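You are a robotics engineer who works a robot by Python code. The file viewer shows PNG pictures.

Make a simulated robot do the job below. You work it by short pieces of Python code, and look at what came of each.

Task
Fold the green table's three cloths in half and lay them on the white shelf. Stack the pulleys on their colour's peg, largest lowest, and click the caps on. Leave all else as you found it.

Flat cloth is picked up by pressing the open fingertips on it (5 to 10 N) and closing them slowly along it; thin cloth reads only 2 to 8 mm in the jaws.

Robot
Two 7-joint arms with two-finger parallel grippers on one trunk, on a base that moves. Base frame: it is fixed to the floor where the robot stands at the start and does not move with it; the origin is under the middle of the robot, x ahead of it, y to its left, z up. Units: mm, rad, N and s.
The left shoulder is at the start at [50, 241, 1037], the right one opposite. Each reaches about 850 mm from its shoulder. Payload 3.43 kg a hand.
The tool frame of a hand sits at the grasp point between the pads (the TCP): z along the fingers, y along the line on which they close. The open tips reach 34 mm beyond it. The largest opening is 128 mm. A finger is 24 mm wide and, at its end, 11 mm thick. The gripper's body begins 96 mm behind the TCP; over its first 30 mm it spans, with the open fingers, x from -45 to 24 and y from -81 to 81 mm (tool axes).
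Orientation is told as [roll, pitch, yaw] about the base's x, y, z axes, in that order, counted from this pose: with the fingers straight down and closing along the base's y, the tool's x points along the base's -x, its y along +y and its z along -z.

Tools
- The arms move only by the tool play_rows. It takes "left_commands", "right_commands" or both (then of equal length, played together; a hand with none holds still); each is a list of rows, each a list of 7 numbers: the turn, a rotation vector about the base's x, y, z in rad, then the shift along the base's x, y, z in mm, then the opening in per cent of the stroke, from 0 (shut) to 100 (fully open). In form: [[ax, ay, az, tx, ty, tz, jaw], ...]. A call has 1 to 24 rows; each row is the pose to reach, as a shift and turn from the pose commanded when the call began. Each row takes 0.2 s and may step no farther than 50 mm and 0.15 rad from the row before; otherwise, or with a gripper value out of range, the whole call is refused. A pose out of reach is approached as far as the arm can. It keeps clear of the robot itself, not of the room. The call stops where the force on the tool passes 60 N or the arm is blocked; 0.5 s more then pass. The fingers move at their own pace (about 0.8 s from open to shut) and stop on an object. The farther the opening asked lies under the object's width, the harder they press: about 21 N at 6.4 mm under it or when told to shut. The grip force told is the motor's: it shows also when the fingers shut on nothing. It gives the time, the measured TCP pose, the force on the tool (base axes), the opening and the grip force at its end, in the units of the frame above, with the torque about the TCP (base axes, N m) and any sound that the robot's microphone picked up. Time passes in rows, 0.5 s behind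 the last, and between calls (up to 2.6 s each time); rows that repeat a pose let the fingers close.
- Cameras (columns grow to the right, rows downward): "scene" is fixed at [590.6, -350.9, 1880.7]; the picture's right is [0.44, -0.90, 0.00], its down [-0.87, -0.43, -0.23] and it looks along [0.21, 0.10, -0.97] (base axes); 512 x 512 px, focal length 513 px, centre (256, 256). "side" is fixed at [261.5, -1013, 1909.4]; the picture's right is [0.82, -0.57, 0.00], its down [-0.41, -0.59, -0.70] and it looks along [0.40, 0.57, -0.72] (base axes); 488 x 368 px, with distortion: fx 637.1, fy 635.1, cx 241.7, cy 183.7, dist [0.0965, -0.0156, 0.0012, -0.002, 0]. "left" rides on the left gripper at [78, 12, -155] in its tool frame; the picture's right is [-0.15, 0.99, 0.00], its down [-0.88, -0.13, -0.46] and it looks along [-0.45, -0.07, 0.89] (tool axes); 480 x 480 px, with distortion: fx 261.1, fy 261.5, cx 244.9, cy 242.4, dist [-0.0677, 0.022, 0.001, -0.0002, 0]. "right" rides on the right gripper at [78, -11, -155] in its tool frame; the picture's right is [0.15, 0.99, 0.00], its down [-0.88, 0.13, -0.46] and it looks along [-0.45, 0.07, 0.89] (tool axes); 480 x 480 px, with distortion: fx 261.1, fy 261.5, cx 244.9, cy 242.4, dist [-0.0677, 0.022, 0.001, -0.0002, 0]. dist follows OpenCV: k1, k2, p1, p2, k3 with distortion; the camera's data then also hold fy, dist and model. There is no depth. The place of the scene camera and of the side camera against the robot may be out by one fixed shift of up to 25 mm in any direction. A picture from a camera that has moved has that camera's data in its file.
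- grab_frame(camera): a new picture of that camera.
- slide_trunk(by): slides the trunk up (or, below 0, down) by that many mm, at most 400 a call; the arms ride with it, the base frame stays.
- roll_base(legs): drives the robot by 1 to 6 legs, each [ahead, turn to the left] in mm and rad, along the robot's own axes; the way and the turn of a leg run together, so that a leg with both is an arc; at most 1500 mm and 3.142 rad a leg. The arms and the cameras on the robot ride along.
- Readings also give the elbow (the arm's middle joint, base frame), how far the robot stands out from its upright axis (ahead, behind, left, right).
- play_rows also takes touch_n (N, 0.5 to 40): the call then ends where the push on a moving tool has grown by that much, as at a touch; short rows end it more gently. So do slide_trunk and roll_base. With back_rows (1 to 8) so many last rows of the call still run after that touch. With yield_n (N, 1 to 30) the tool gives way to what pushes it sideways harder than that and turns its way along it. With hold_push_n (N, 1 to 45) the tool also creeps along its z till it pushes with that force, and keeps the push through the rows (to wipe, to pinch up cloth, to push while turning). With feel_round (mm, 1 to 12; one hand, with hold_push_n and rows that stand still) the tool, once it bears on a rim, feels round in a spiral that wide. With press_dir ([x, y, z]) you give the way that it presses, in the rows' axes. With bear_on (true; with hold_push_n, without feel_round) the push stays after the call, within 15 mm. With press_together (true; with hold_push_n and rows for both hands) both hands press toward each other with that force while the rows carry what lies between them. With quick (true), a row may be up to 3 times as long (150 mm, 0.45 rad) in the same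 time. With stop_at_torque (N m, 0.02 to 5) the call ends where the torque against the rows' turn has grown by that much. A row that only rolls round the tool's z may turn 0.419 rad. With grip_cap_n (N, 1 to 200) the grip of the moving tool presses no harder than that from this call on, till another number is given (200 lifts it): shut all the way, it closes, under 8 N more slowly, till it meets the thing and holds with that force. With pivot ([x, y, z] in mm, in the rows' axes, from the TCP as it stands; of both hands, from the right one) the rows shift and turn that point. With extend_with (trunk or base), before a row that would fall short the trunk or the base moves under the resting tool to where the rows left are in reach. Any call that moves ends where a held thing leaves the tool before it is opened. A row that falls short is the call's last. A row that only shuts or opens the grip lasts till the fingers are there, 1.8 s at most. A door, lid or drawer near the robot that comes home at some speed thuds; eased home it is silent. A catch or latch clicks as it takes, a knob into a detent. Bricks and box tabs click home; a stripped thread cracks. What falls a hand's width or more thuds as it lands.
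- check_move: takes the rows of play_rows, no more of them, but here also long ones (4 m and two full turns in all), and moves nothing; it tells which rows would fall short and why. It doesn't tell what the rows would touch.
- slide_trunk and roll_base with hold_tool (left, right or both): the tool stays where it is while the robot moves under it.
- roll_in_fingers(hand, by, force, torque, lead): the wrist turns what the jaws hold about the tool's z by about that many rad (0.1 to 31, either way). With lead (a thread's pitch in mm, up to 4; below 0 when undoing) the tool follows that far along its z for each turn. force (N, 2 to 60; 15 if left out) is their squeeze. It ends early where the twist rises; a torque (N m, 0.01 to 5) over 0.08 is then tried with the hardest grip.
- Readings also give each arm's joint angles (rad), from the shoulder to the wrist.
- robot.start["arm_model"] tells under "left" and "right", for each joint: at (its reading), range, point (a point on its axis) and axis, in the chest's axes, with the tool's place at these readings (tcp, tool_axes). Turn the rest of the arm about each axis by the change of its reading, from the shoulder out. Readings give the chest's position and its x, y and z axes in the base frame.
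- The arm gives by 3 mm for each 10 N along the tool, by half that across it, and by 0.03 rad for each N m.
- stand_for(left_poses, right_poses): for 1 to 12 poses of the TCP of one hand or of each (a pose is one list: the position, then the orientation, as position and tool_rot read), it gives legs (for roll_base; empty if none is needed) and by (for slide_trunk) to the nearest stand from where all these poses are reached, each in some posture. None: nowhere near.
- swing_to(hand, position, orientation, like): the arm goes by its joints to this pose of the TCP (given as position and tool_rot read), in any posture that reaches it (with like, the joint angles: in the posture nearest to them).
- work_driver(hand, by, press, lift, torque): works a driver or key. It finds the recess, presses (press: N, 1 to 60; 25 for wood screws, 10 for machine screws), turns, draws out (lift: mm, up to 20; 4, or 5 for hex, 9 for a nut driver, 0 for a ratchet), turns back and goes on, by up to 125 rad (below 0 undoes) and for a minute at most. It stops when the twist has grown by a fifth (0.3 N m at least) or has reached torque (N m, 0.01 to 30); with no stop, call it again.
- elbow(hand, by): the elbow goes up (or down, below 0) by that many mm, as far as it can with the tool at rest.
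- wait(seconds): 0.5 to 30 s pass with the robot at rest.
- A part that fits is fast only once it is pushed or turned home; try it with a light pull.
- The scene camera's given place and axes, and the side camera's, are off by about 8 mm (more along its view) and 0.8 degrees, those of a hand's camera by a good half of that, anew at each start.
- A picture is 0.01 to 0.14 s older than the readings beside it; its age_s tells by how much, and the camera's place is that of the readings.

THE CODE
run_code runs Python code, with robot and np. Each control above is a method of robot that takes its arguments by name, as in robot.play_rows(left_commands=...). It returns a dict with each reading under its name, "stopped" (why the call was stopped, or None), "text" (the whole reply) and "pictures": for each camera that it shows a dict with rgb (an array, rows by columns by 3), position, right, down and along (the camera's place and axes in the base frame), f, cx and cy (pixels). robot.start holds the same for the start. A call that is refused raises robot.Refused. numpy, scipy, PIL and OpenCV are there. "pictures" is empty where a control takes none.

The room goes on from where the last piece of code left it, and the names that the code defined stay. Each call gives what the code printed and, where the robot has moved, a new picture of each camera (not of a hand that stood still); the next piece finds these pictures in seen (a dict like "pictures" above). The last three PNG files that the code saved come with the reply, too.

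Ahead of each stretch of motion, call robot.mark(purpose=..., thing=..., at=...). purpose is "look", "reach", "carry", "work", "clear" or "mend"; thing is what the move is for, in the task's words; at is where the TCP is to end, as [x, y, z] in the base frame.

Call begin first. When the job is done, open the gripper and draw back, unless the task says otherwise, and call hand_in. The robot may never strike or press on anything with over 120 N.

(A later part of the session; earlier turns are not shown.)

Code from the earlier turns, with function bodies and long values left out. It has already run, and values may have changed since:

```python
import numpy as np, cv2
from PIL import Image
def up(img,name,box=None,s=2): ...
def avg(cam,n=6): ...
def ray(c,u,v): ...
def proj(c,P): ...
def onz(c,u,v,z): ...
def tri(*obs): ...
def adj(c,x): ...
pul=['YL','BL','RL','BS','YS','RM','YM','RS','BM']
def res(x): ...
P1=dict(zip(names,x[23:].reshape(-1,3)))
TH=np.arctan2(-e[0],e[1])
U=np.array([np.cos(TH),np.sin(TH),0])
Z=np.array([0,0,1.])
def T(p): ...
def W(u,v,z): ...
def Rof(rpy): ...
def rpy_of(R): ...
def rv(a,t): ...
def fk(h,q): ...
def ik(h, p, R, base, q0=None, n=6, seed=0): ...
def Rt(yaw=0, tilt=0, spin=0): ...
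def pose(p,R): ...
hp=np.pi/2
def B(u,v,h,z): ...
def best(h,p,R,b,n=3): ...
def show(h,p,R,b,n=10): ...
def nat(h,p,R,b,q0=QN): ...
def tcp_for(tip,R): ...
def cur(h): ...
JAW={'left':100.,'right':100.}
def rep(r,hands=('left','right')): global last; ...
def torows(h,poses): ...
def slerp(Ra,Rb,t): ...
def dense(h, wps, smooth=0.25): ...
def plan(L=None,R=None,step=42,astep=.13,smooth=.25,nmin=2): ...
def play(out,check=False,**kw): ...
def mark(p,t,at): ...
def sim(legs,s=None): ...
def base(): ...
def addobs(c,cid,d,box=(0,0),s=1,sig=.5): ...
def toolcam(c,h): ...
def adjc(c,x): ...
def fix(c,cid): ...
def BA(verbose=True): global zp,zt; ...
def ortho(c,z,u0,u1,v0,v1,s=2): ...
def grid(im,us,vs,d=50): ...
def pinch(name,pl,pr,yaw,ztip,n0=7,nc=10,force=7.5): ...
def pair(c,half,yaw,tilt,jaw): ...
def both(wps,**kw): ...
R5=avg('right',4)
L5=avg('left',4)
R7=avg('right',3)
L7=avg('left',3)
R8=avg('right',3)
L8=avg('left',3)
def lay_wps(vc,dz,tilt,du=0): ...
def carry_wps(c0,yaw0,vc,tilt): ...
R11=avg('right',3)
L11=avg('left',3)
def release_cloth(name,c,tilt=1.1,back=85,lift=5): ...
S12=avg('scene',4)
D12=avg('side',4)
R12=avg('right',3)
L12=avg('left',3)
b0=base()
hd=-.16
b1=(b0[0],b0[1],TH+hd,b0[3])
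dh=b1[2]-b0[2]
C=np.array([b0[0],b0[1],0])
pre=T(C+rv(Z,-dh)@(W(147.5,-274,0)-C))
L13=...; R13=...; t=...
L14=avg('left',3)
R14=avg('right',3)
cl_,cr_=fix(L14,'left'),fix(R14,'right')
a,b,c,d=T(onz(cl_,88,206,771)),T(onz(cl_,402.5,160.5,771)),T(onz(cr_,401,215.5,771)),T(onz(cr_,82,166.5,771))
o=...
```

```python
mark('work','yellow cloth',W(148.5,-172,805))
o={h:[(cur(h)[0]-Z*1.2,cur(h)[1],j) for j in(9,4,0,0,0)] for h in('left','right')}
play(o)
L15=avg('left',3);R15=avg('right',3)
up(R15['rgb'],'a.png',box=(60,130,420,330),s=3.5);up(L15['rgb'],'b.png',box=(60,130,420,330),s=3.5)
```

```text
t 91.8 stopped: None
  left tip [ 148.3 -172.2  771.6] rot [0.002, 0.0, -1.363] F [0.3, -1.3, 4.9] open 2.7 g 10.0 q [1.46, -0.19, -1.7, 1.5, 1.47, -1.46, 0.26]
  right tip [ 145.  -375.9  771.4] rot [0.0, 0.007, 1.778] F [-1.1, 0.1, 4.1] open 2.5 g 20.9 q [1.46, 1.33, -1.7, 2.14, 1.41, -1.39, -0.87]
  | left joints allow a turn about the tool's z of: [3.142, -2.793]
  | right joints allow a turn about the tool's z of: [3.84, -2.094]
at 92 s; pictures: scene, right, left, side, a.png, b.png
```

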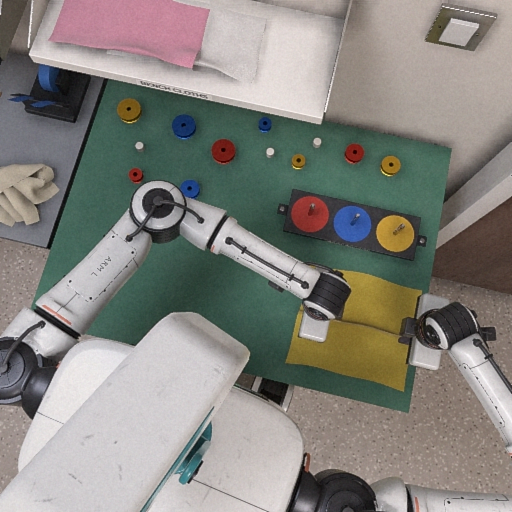

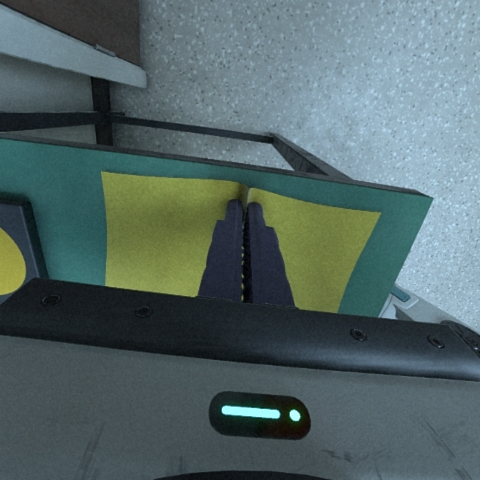

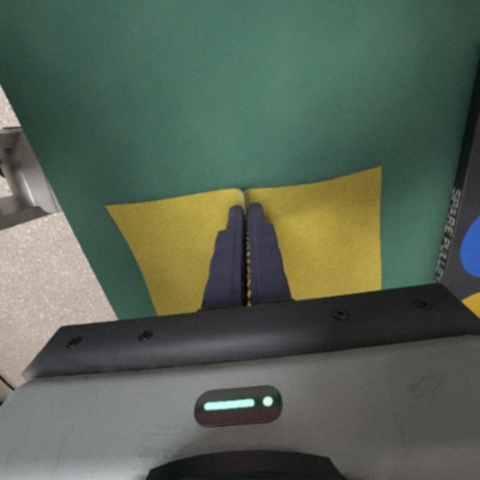

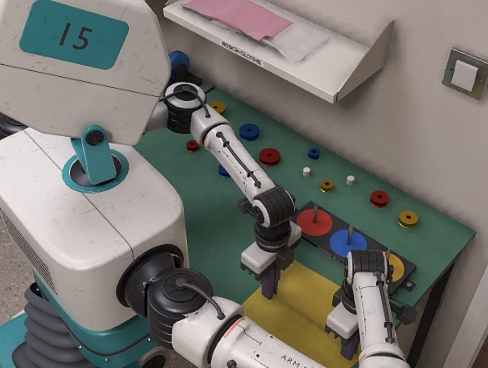

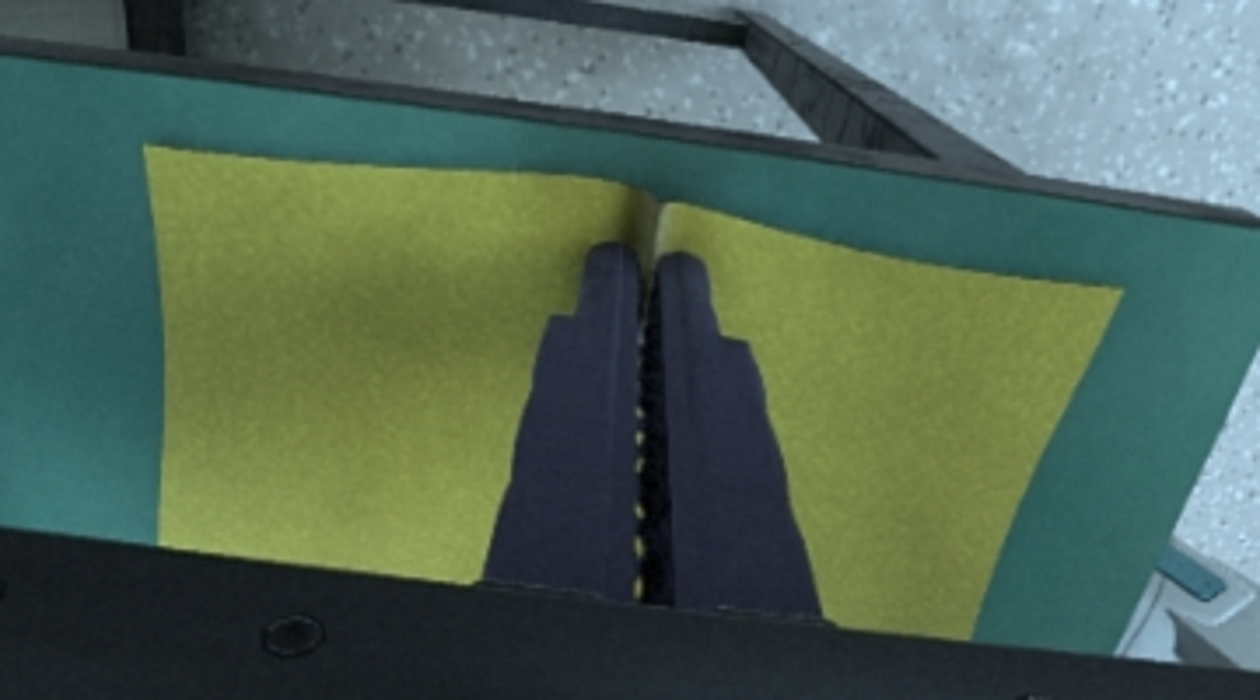

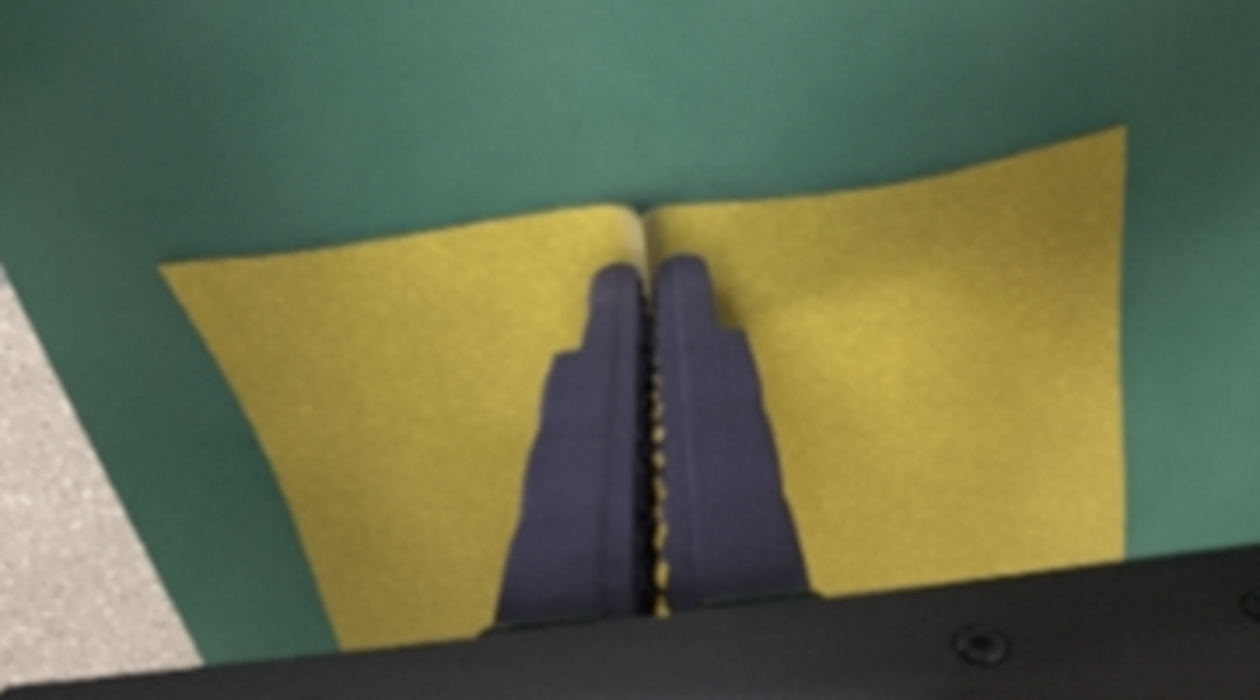

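```python
c12,d12=fix(S12,'scene'),fix(D12,'side')
q=proj(c12,W(458,129.5,1108));p,e=tri((c12,*q),(d12,160+497/5-.5,204/5-.5));print('pink front corner',T(p),e)
q=proj(c12,W(574.5,128.5,1108));p,e=tri((c12,*q),(d12,160+665/5-.5,114/5-.5));print('pink back corner',T(p),e)
HW=101.3
o=both(carry_wps((146.7,-274),-.017,50,1.15),step=36);t=play(o,check=True);print(len(o['left']),t)
if t.startswith('every row'):
    mark('work','yellow cloth',W(165,-157,975))
    k=[i for i,a in enumerate(o['left']) if a[0][2]>960][0]
    mark('carry','yellow cloth',W(500,151,1258))
    play(o)
    R16=avg('right',3);L16=avg('left',3)
    up(R16['rgb'],'a.png',box=(150,50,480,340),s=3);up(L16['rgb'],'b.png',box=(0,50,330,340),s=3)
```

```text
pink front corner [ 448.8  124.3 1124.7] [1.0, 1.0]
pink back corner [ 571.8  127.1 1112.1] [0.4, 0.4]
23 every row is in reach
t 97.0 stopped: None
  left tip [ 530.6  151.5 1241.8] rot [1.143, 0.002, -1.339] F [0.2, -0.3, 2.7] open 2.7 g 8.9 q [2.13, 0.74, -1.54, 1.66, 1.02, -1.39, -0.49]
  right tip [ 530.6  -51.6 1242.3] rot [-1.148, 0.002, 1.796] F [2.2, 1.0, -1.3] open 2.5 g 21.6 q [2.07, 0.1, -1.5, 1.21, 1.02, -1.23, -0.5]
  | left joints allow a turn about the tool's z of: [2.618, -4.712]
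  | right joints allow a turn about the tool's z of: [4.014, -2.618]
at 97 s; pictures: scene, right, left, side, a.png, b.png
```

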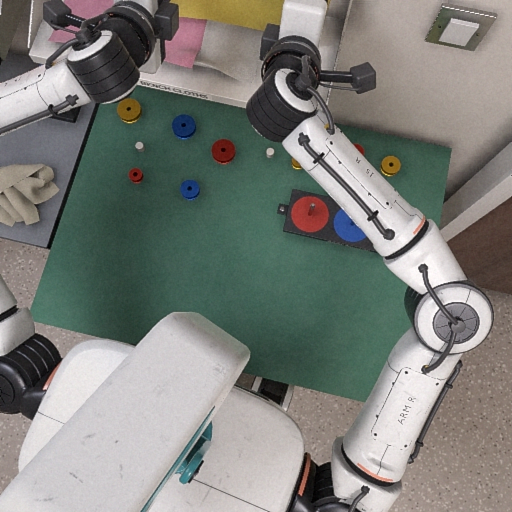

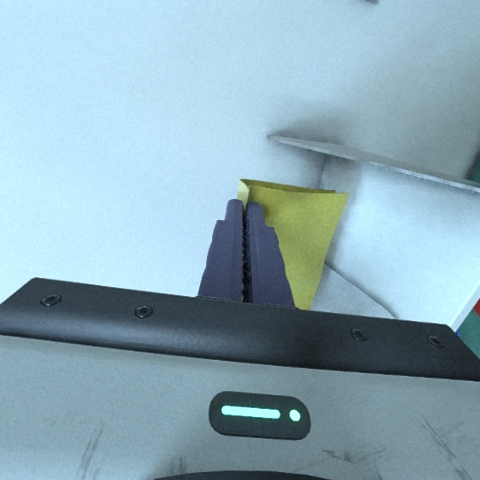

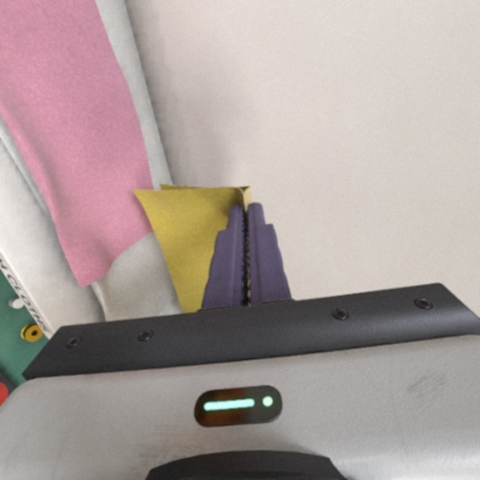

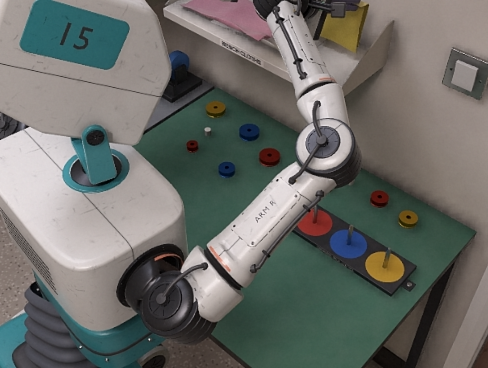

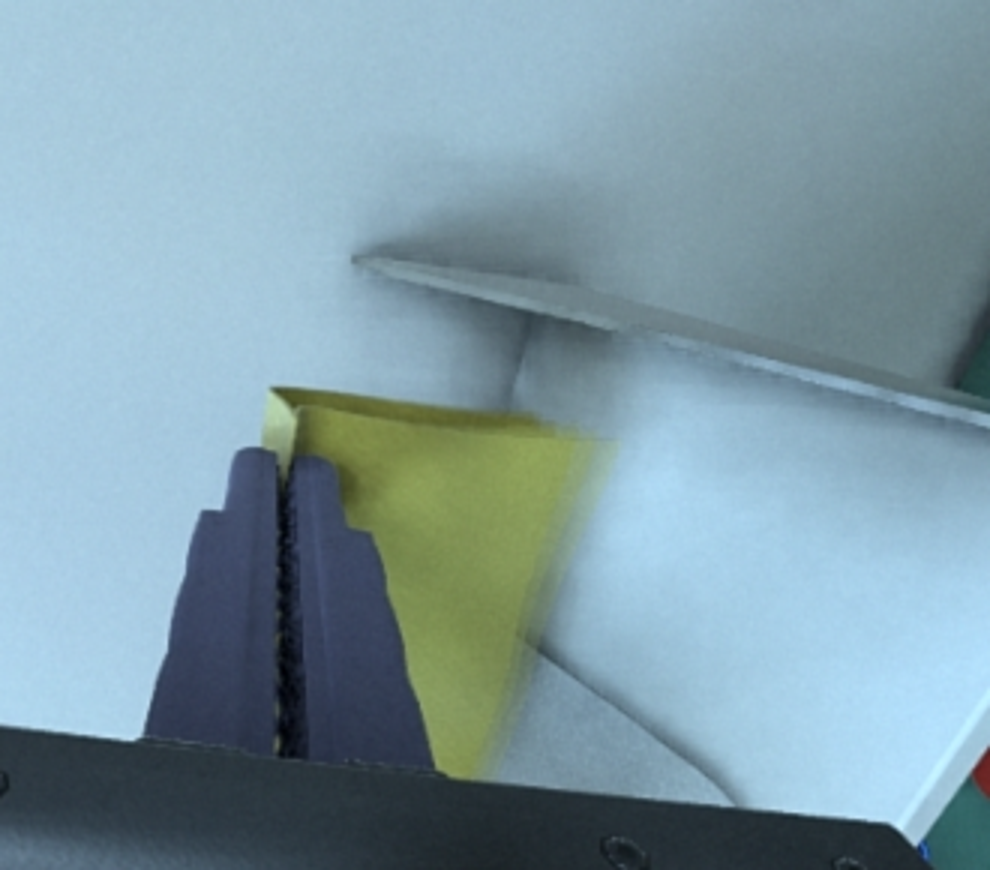

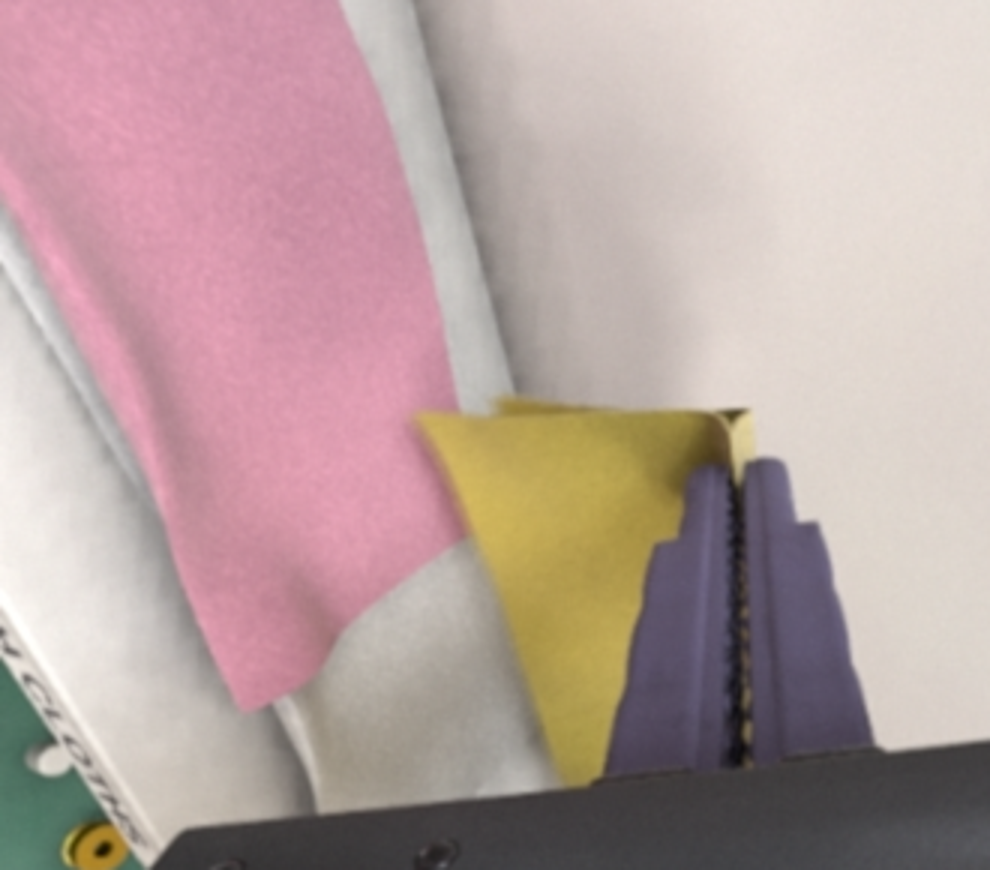

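```python
mark('carry','yellow cloth',W(435,151,1152))
w=lay_wps(50,4,1.15,du=-4);w[-1]=((464,50,1132),HW,0,1.15,0)
o=both(w,step=18);n=len(o['left'])
for h,s in(('left',1),('right',-1)): o[h]=[(p+Z*s*5*(i+1)/n,R,j) for i,(p,R,j) in enumerate(o[h])]
t=play(o,check=True);print(t)
if t.startswith('every row'): play(o)
R17=avg('right',3);L17=avg('left',3);D17=avg('side',3)
up(R17['rgb'],'a.png',box=(150,50,400,340),s=3.5);up(L17['rgb'],'b.png',box=(100,50,350,340),s=3.5);up(D17['rgb'],'c.png',box=(160,0,410,130),s=5)
```

```text
every row is in reach
t 100.3 stopped: None
  left tip [ 463.5  151.  1137.4] rot [1.154, 0.002, -1.349] F [2.3, 0.4, 4.1] open 2.7 g 9.3 q [2.02, 0.91, -1.6, 2.13, 0.85, -1.46, -0.19]
  right tip [ 463.   -51.3 1127.1] rot [-1.155, 0.0, 1.805] F [1.6, 1.4, 0.2] open 2.5 g 20.4 q [1.96, 0.26, -1.61, 1.75, 0.81, -1.34, -0.1]
  | left joints allow a turn about the tool's z of: [3.142, -4.712]
  | right joints allow a turn about the tool's z of: [4.014, -3.491]
at 100 s; pictures: scene, right, left, side, a.png, b.png, c.png
```

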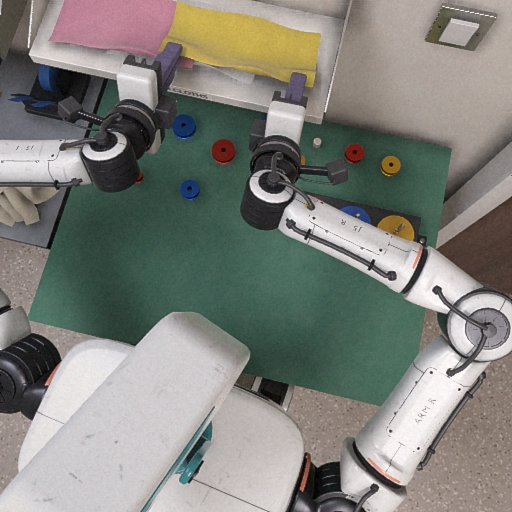

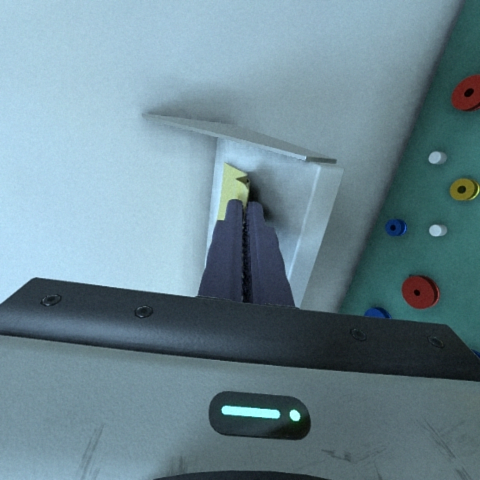

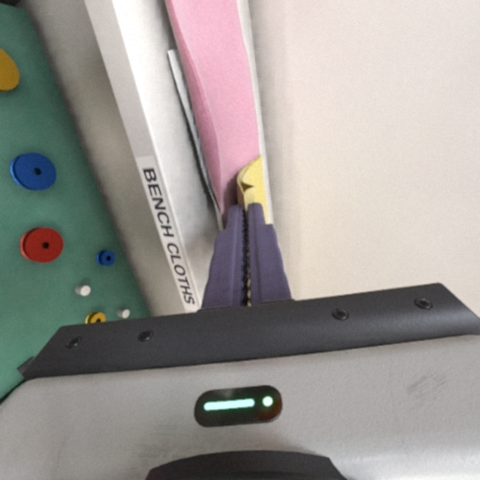

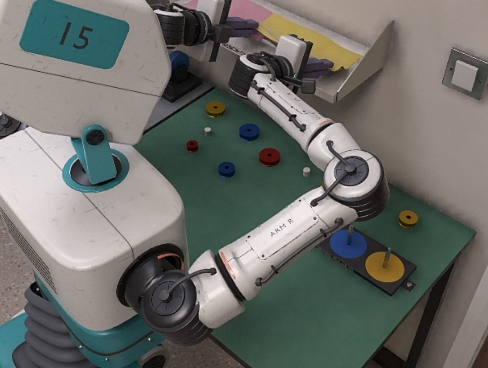

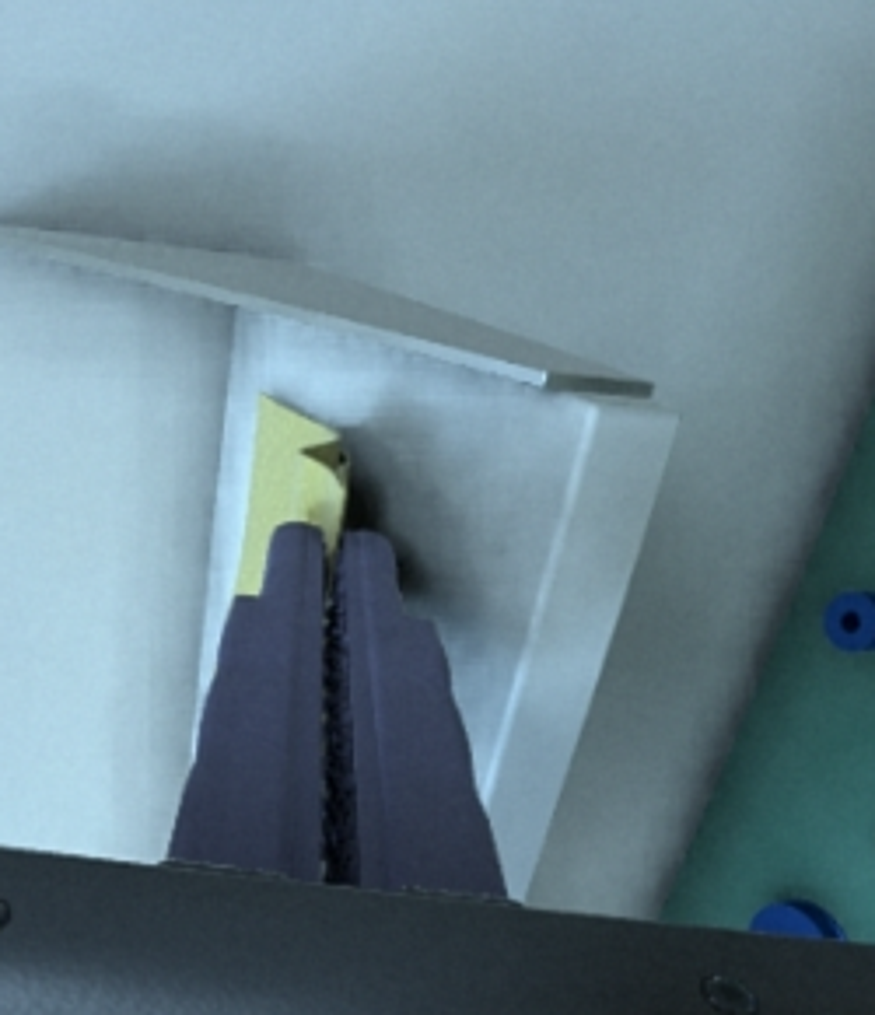

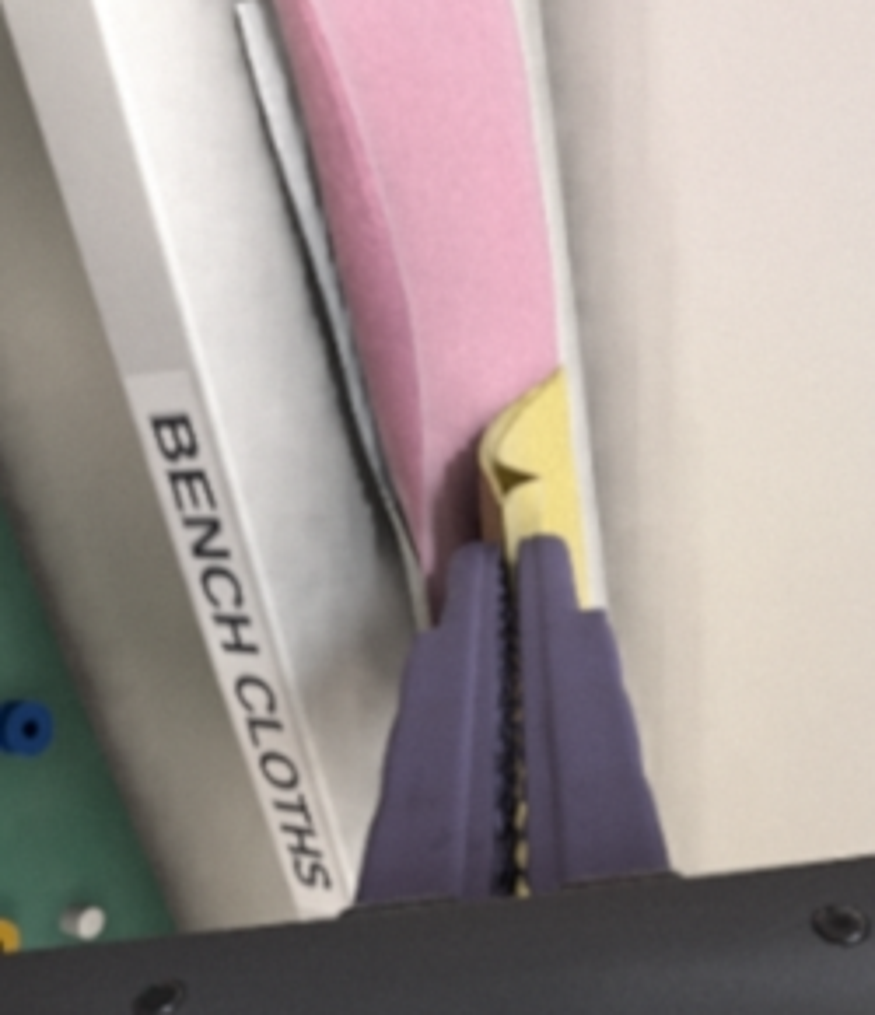

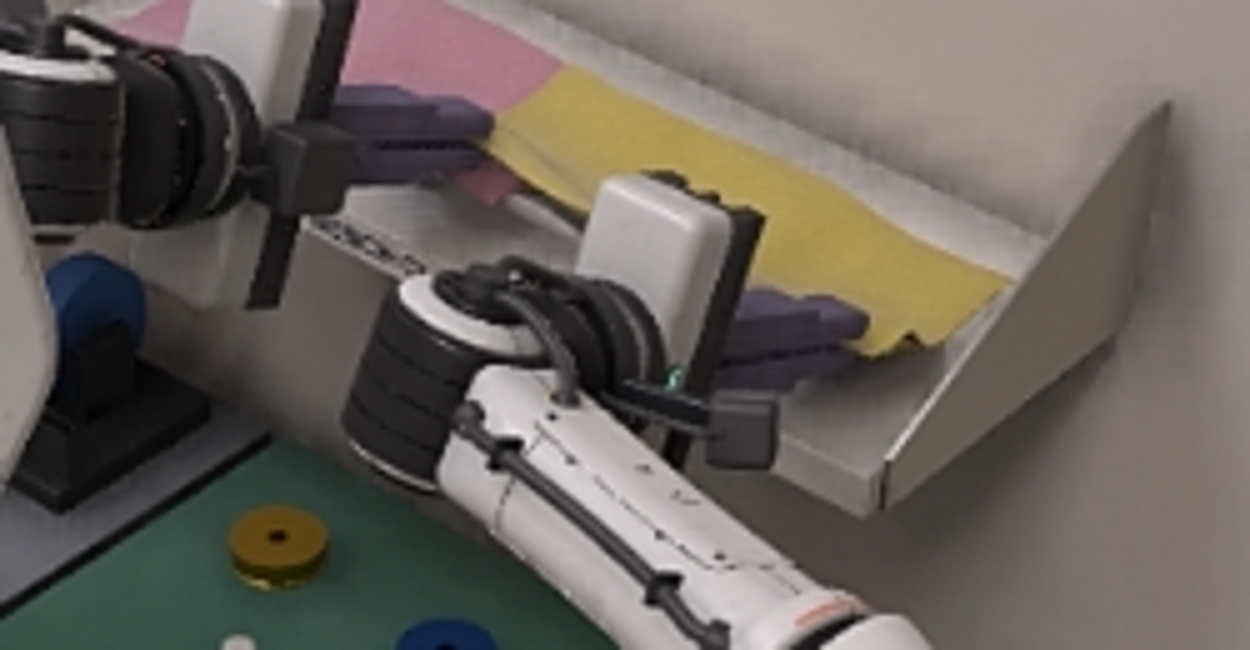

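```python
mark('clear','yellow cloth',W(350,151,1165))
o={h:[(cur(h)[0]+U*du+Z*dz,cur(h)[1],j) for du,dz,j in[(0,3,12),(0,6,12),(0,7,12),(0,7,12),(-6,7,12),(-16,8,12),(-30,9,12),(-48,10,14),(-66,11,20),(-80,12,26)]] for h in('left','right')}
play(o)
S18=avg('scene',4);D18=avg('side',4);R18=avg('right',3);L18=avg('left',3)
im,us,vs=ortho(fix(S18,'scene'),1110,380,640,-130,430,2.4);Image.fromarray(grid(im,us,vs)).save('a.png');up(D18['rgb'],'c.png',box=(160,0,410,130),s=5)
up(L18['rgb'],'b.png',box=(100,0,350,340),s=3.5)
```

```text
t 103.0 stopped: None
  left tip [ 384.   151.5 1149.3] rot [1.154, -0.002, -1.346] F [1.4, -0.5, 1.9] open 33.7 g 0.1 q [2.12, 0.94, -1.53, 2.36, 0.99, -1.64, -0.08]
  right tip [ 384.1  -51.3 1139.5] rot [-1.154, -0.002, 1.798] F [1.8, 1.7, -0.8] open 33.5 g 0.0 q [2.05, 0.31, -1.55, 2.0, 0.9, -1.53, 0.02]
  | left joints allow a turn about the tool's z of: [3.142, -3.316]
  | right joints allow a turn about the tool's z of: [4.014, -3.491]
at 103 s; pictures: scene, right, left, side, a.png, c.png, b.png
```

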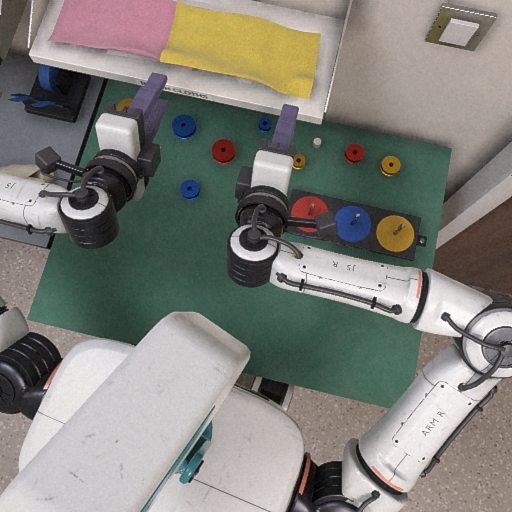

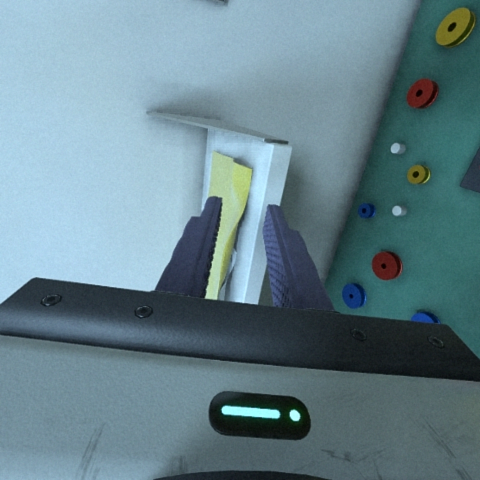

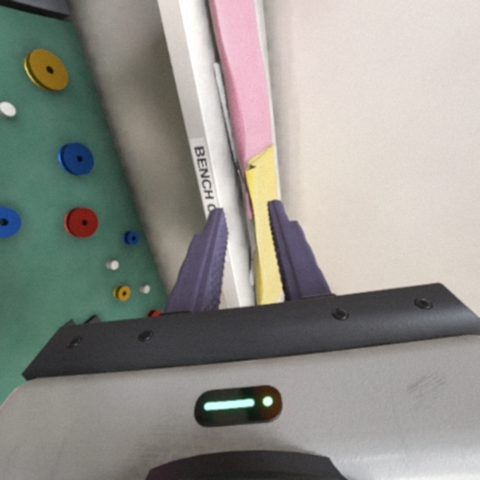

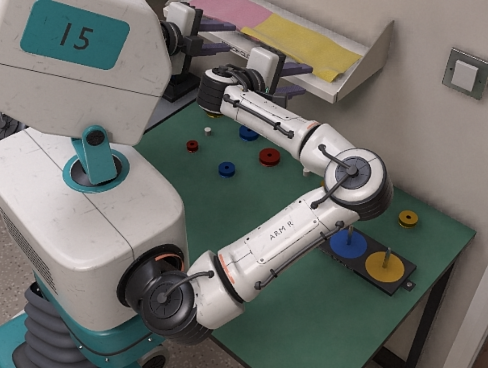

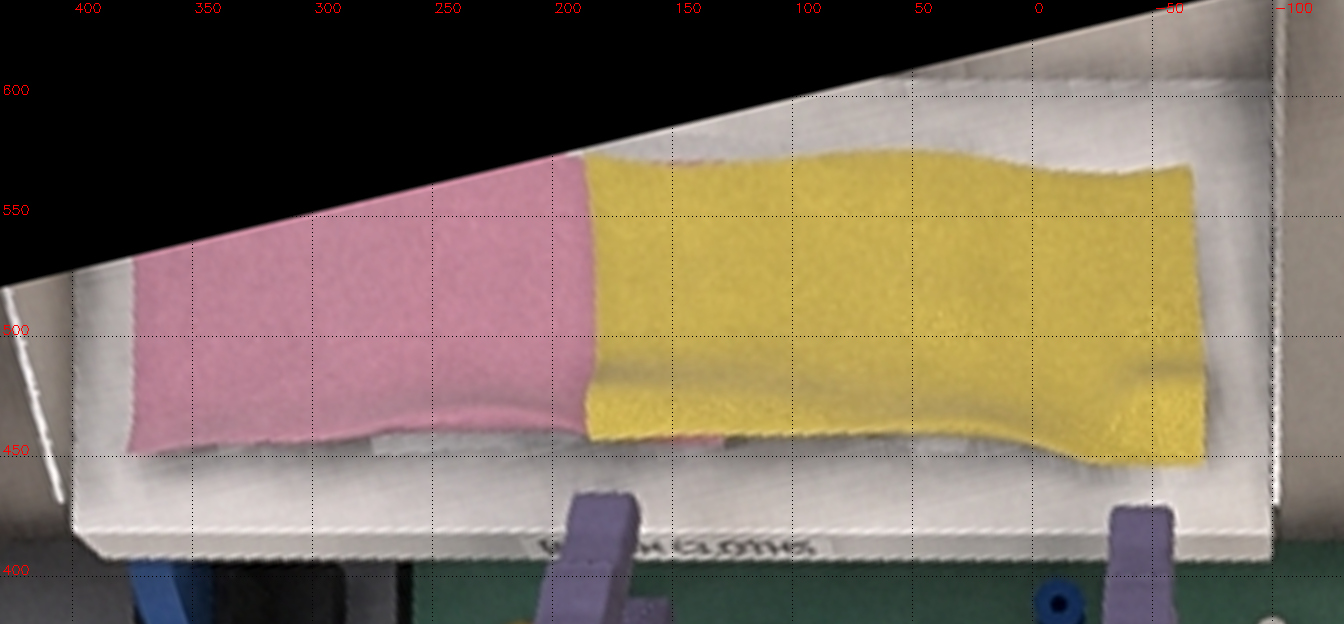

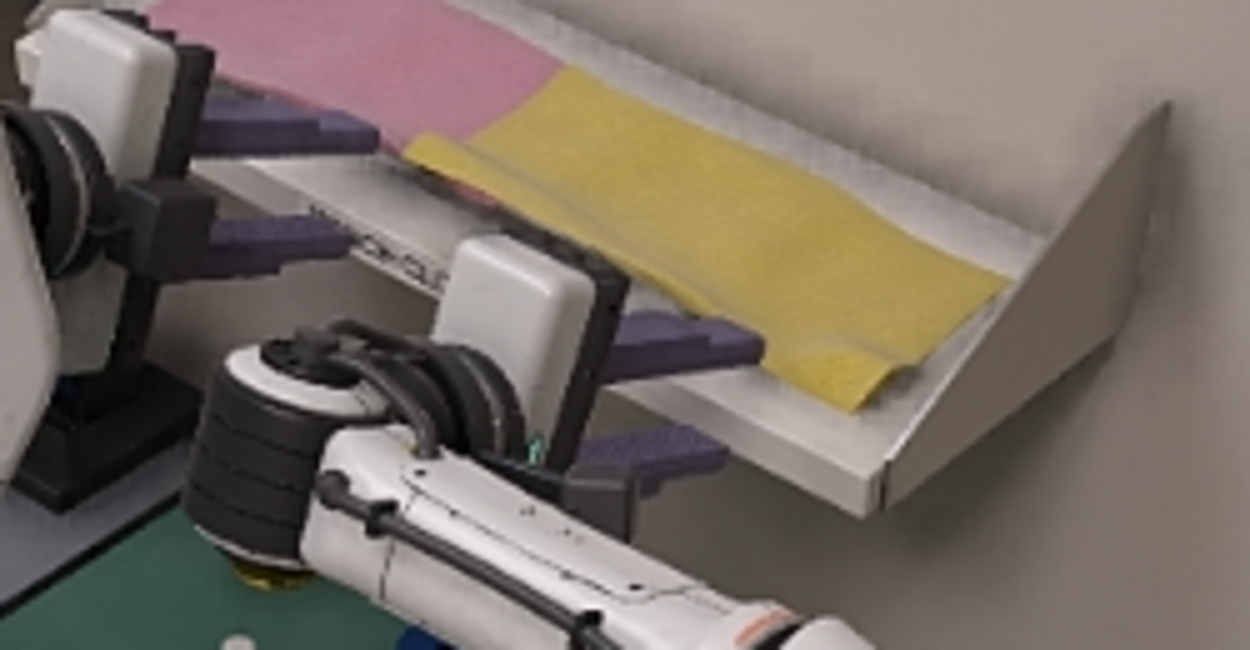

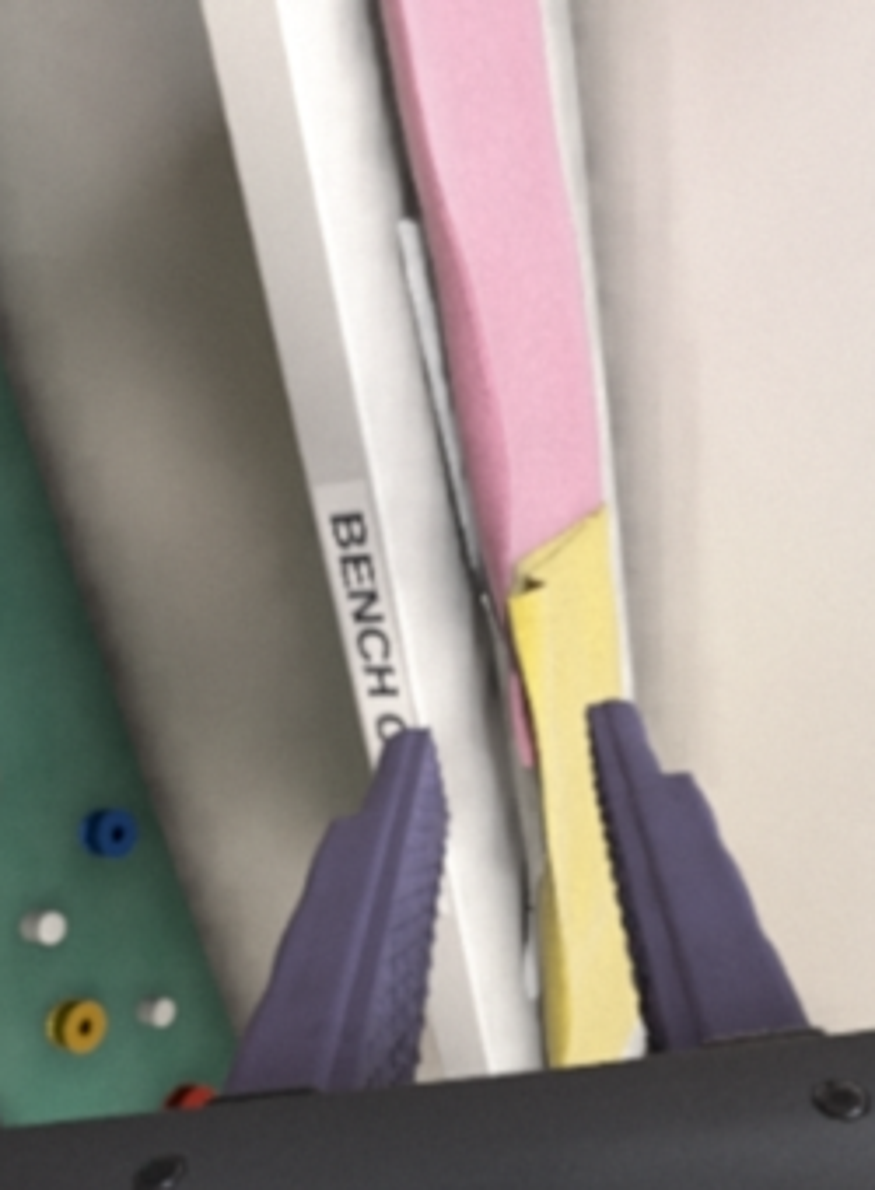

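```python
def patch(c,ctr,z,half=35,s=4):
    t=T(ctr);return ortho(c,z,t[0]-half,t[0]+half,t[1]-half,t[1]+half,s)
def hole(c,ctr,z,rad=8,search=7):
    im,us,vs=patch(c,ctr,z,20,4);g=im.astype(np.float32).max(2);uu,vv=np.meshgrid(us,vs,indexing='ij');t=T(ctr)
    gb=cv2.GaussianBlur(g,(0,0),8);gb[np.hypot(uu-t[0],vv-t[1])>search]=1e3;i=np.unravel_index(gb.argmin(),gb.shape);cu,cv_=uu[i],vv[i]
    for it in range(4):
        r=np.hypot(uu-cu,vv-cv_);bg=np.median(g[(r>rad-.5)&(r<rad+2)]);lo=np.percentile(g[r<4],20)
        w=np.clip((bg-g)/(bg-lo+1e-6)*1.5-.25,0,1)*(r<rad);cu,cv_=(w*uu).sum()/w.sum(),(w*vv).sum()/w.sum()
    return W(cu,cv_,z),2*np.sqrt(w.sum()/16/np.pi),lo/bg
VIEWS={'R5':(R5,'right'),'L5':(L5,'left'),'R7':(R7,'right'),'L7':(L7,'left'),'R8':(R8,'right'),'L8':(L8,'left'),'R11':(R11,'right'),'L11':(L11,'left'),'R12':(R12,'right'),'L12':(L12,'left'),'R17':(R17,'right'),'L17':(L17,'left'),'R18':(R18,'right'),'L18':(L18,'left'),'R13':(R13,'right'),'L13':(L13,'left')}
NEW=[]
for vn,(c,h) in VIEWS.items():
    cf=fix(c,h)
    for k in pul:
        q=proj(cf,P1[k])
        if (P1[k]-cf['position'])@cf['along']>0 and 10<q[0]<470 and 10<q[1]<285:
            p,d,ct=hole(cf,P1[k],786)
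            ok=ct<.62 and 7.5<d<12.5
            if ok: NEW.append((c,h,k,proj(cf,p),.4))
            print(vn,k,(T(p)-T(P1[k]))[:2],round(d,1),round(ct,2),ok,end=' | ')
    print()
up(R5['rgb'],'a.png',box=(0,0,200,280),s=5);up(L13['rgb'],'b.png',box=(280,0,480,300),s=4);up(R13['rgb'],'c.png',box=(0,50,200,320),s=4)
```

```text
R5 RL [-0.7 -0.1] 10.1 0.24 True | R5 BS [-1.  -0.1] 10.3 0.32 True | R5 YS [-1.3  0.4] 10.1 0.15 True | 
L5 BL [-0.1  0.7] 10.2 0.28 True | L5 RL [-0.4  1.2] 10.0 0.27 True | L5 BS [-1.3  1.5] 10.0 0.34 True | L5 YS [-2.5  3.1] 9.4 0.28 True | L5 BM [-0.2  0.3] 10.0 0.34 True | 
R7 BL [-1.4 -4.2] 10.0 0.25 True | R7 RL [-0.8 -3.1] 10.2 0.17 True | R7 BS [-1.2 -3.2] 10.3 0.24 True | 
L7 YL [-0.9 -1.3] 10.0 0.25 True | L7 BL [ 0.2 -0.8] 9.8 0.3 True | 
R8 BL [-0.9 -3.4] 9.9 0.3 True | R8 RL [-0.6 -2.7] 10.3 0.22 True | R8 BS [-0.6 -2.9] 10.2 0.28 True | R8 YS [-1.1 -2.1] 10.5 0.18 True | R8 RM [ 0.8 -1. ] 10.4 0.14 True | R8 BM [-0.6 -3.4] 10.2 0.17 True | 
L8 YL [-0.6 -0.1] 9.7 0.26 True | L8 BL [0.4 0.4] 9.7 0.31 True | L8 RL [1.6 1.3] 9.6 0.36 True | L8 BS [1.5 2.4] 9.4 0.5 True | L8 RS [ 0.9 -1.7] 10.0 0.25 True | L8 BM [ 1.5 -0.8] 9.4 0.22 True | 
R11 BL [-0.8 -3.7] 10.3 0.27 True | R11 BS [-0.7 -3.5] 10.4 0.24 True | 
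L11 YL [ 0.1 -1.4] 9.7 0.22 True | L11 BL [ 1.3 -0.5] 9.8 0.32 True | 
R12 YL [-0.6 -4.3] 9.8 0.13 True | R12 BL [-0.5 -3.5] 10.2 0.29 True | R12 RL [ 0.3 -3.1] 10.1 0.23 True | R12 BS [ 0.  -3.5] 10.4 0.24 True | 
L12 YL [ 0.8 -0.6] 9.5 0.26 True | L12 BL [1.6 0.4] 9.5 0.41 True | L12 RS [ 2.2 -1.9] 9.5 0.23 True | 
R17 BS [-1.2 -3. ] 10.2 0.26 True | R17 YS [-1.6 -2.2] 10.6 0.23 True | R17 RM [ 0.4 -1.2] 10.4 0.1 True | 
L17 BL [-0.4 -0.8] 9.8 0.31 True | L17 RL [ 0.7 -0.6] 9.9 0.26 True | L17 BS [0.6 0.6] 9.4 0.26 True | 
R18 RL [-0.5 -2.4] 10.0 0.18 True | R18 BS [-0.7 -2.6] 10.2 0.3 True | R18 YS [-1.1 -1.7] 10.4 0.18 True | R18 RM [ 0.8 -0.7] 10.1 0.12 True | R18 YM [-1.6 -0.5] 10.5 0.13 True | 
L18 YL [-1.6 -0.2] 9.8 0.21 True | L18 BL [-0.3 -0. ] 9.5 0.32 True | L18 RL [0.7 0.5] 9.7 0.32 True | L18 BS [0.7 1.6] 9.4 0.37 True |
at 103 s; pictures: a.png, b.png, c.png
```

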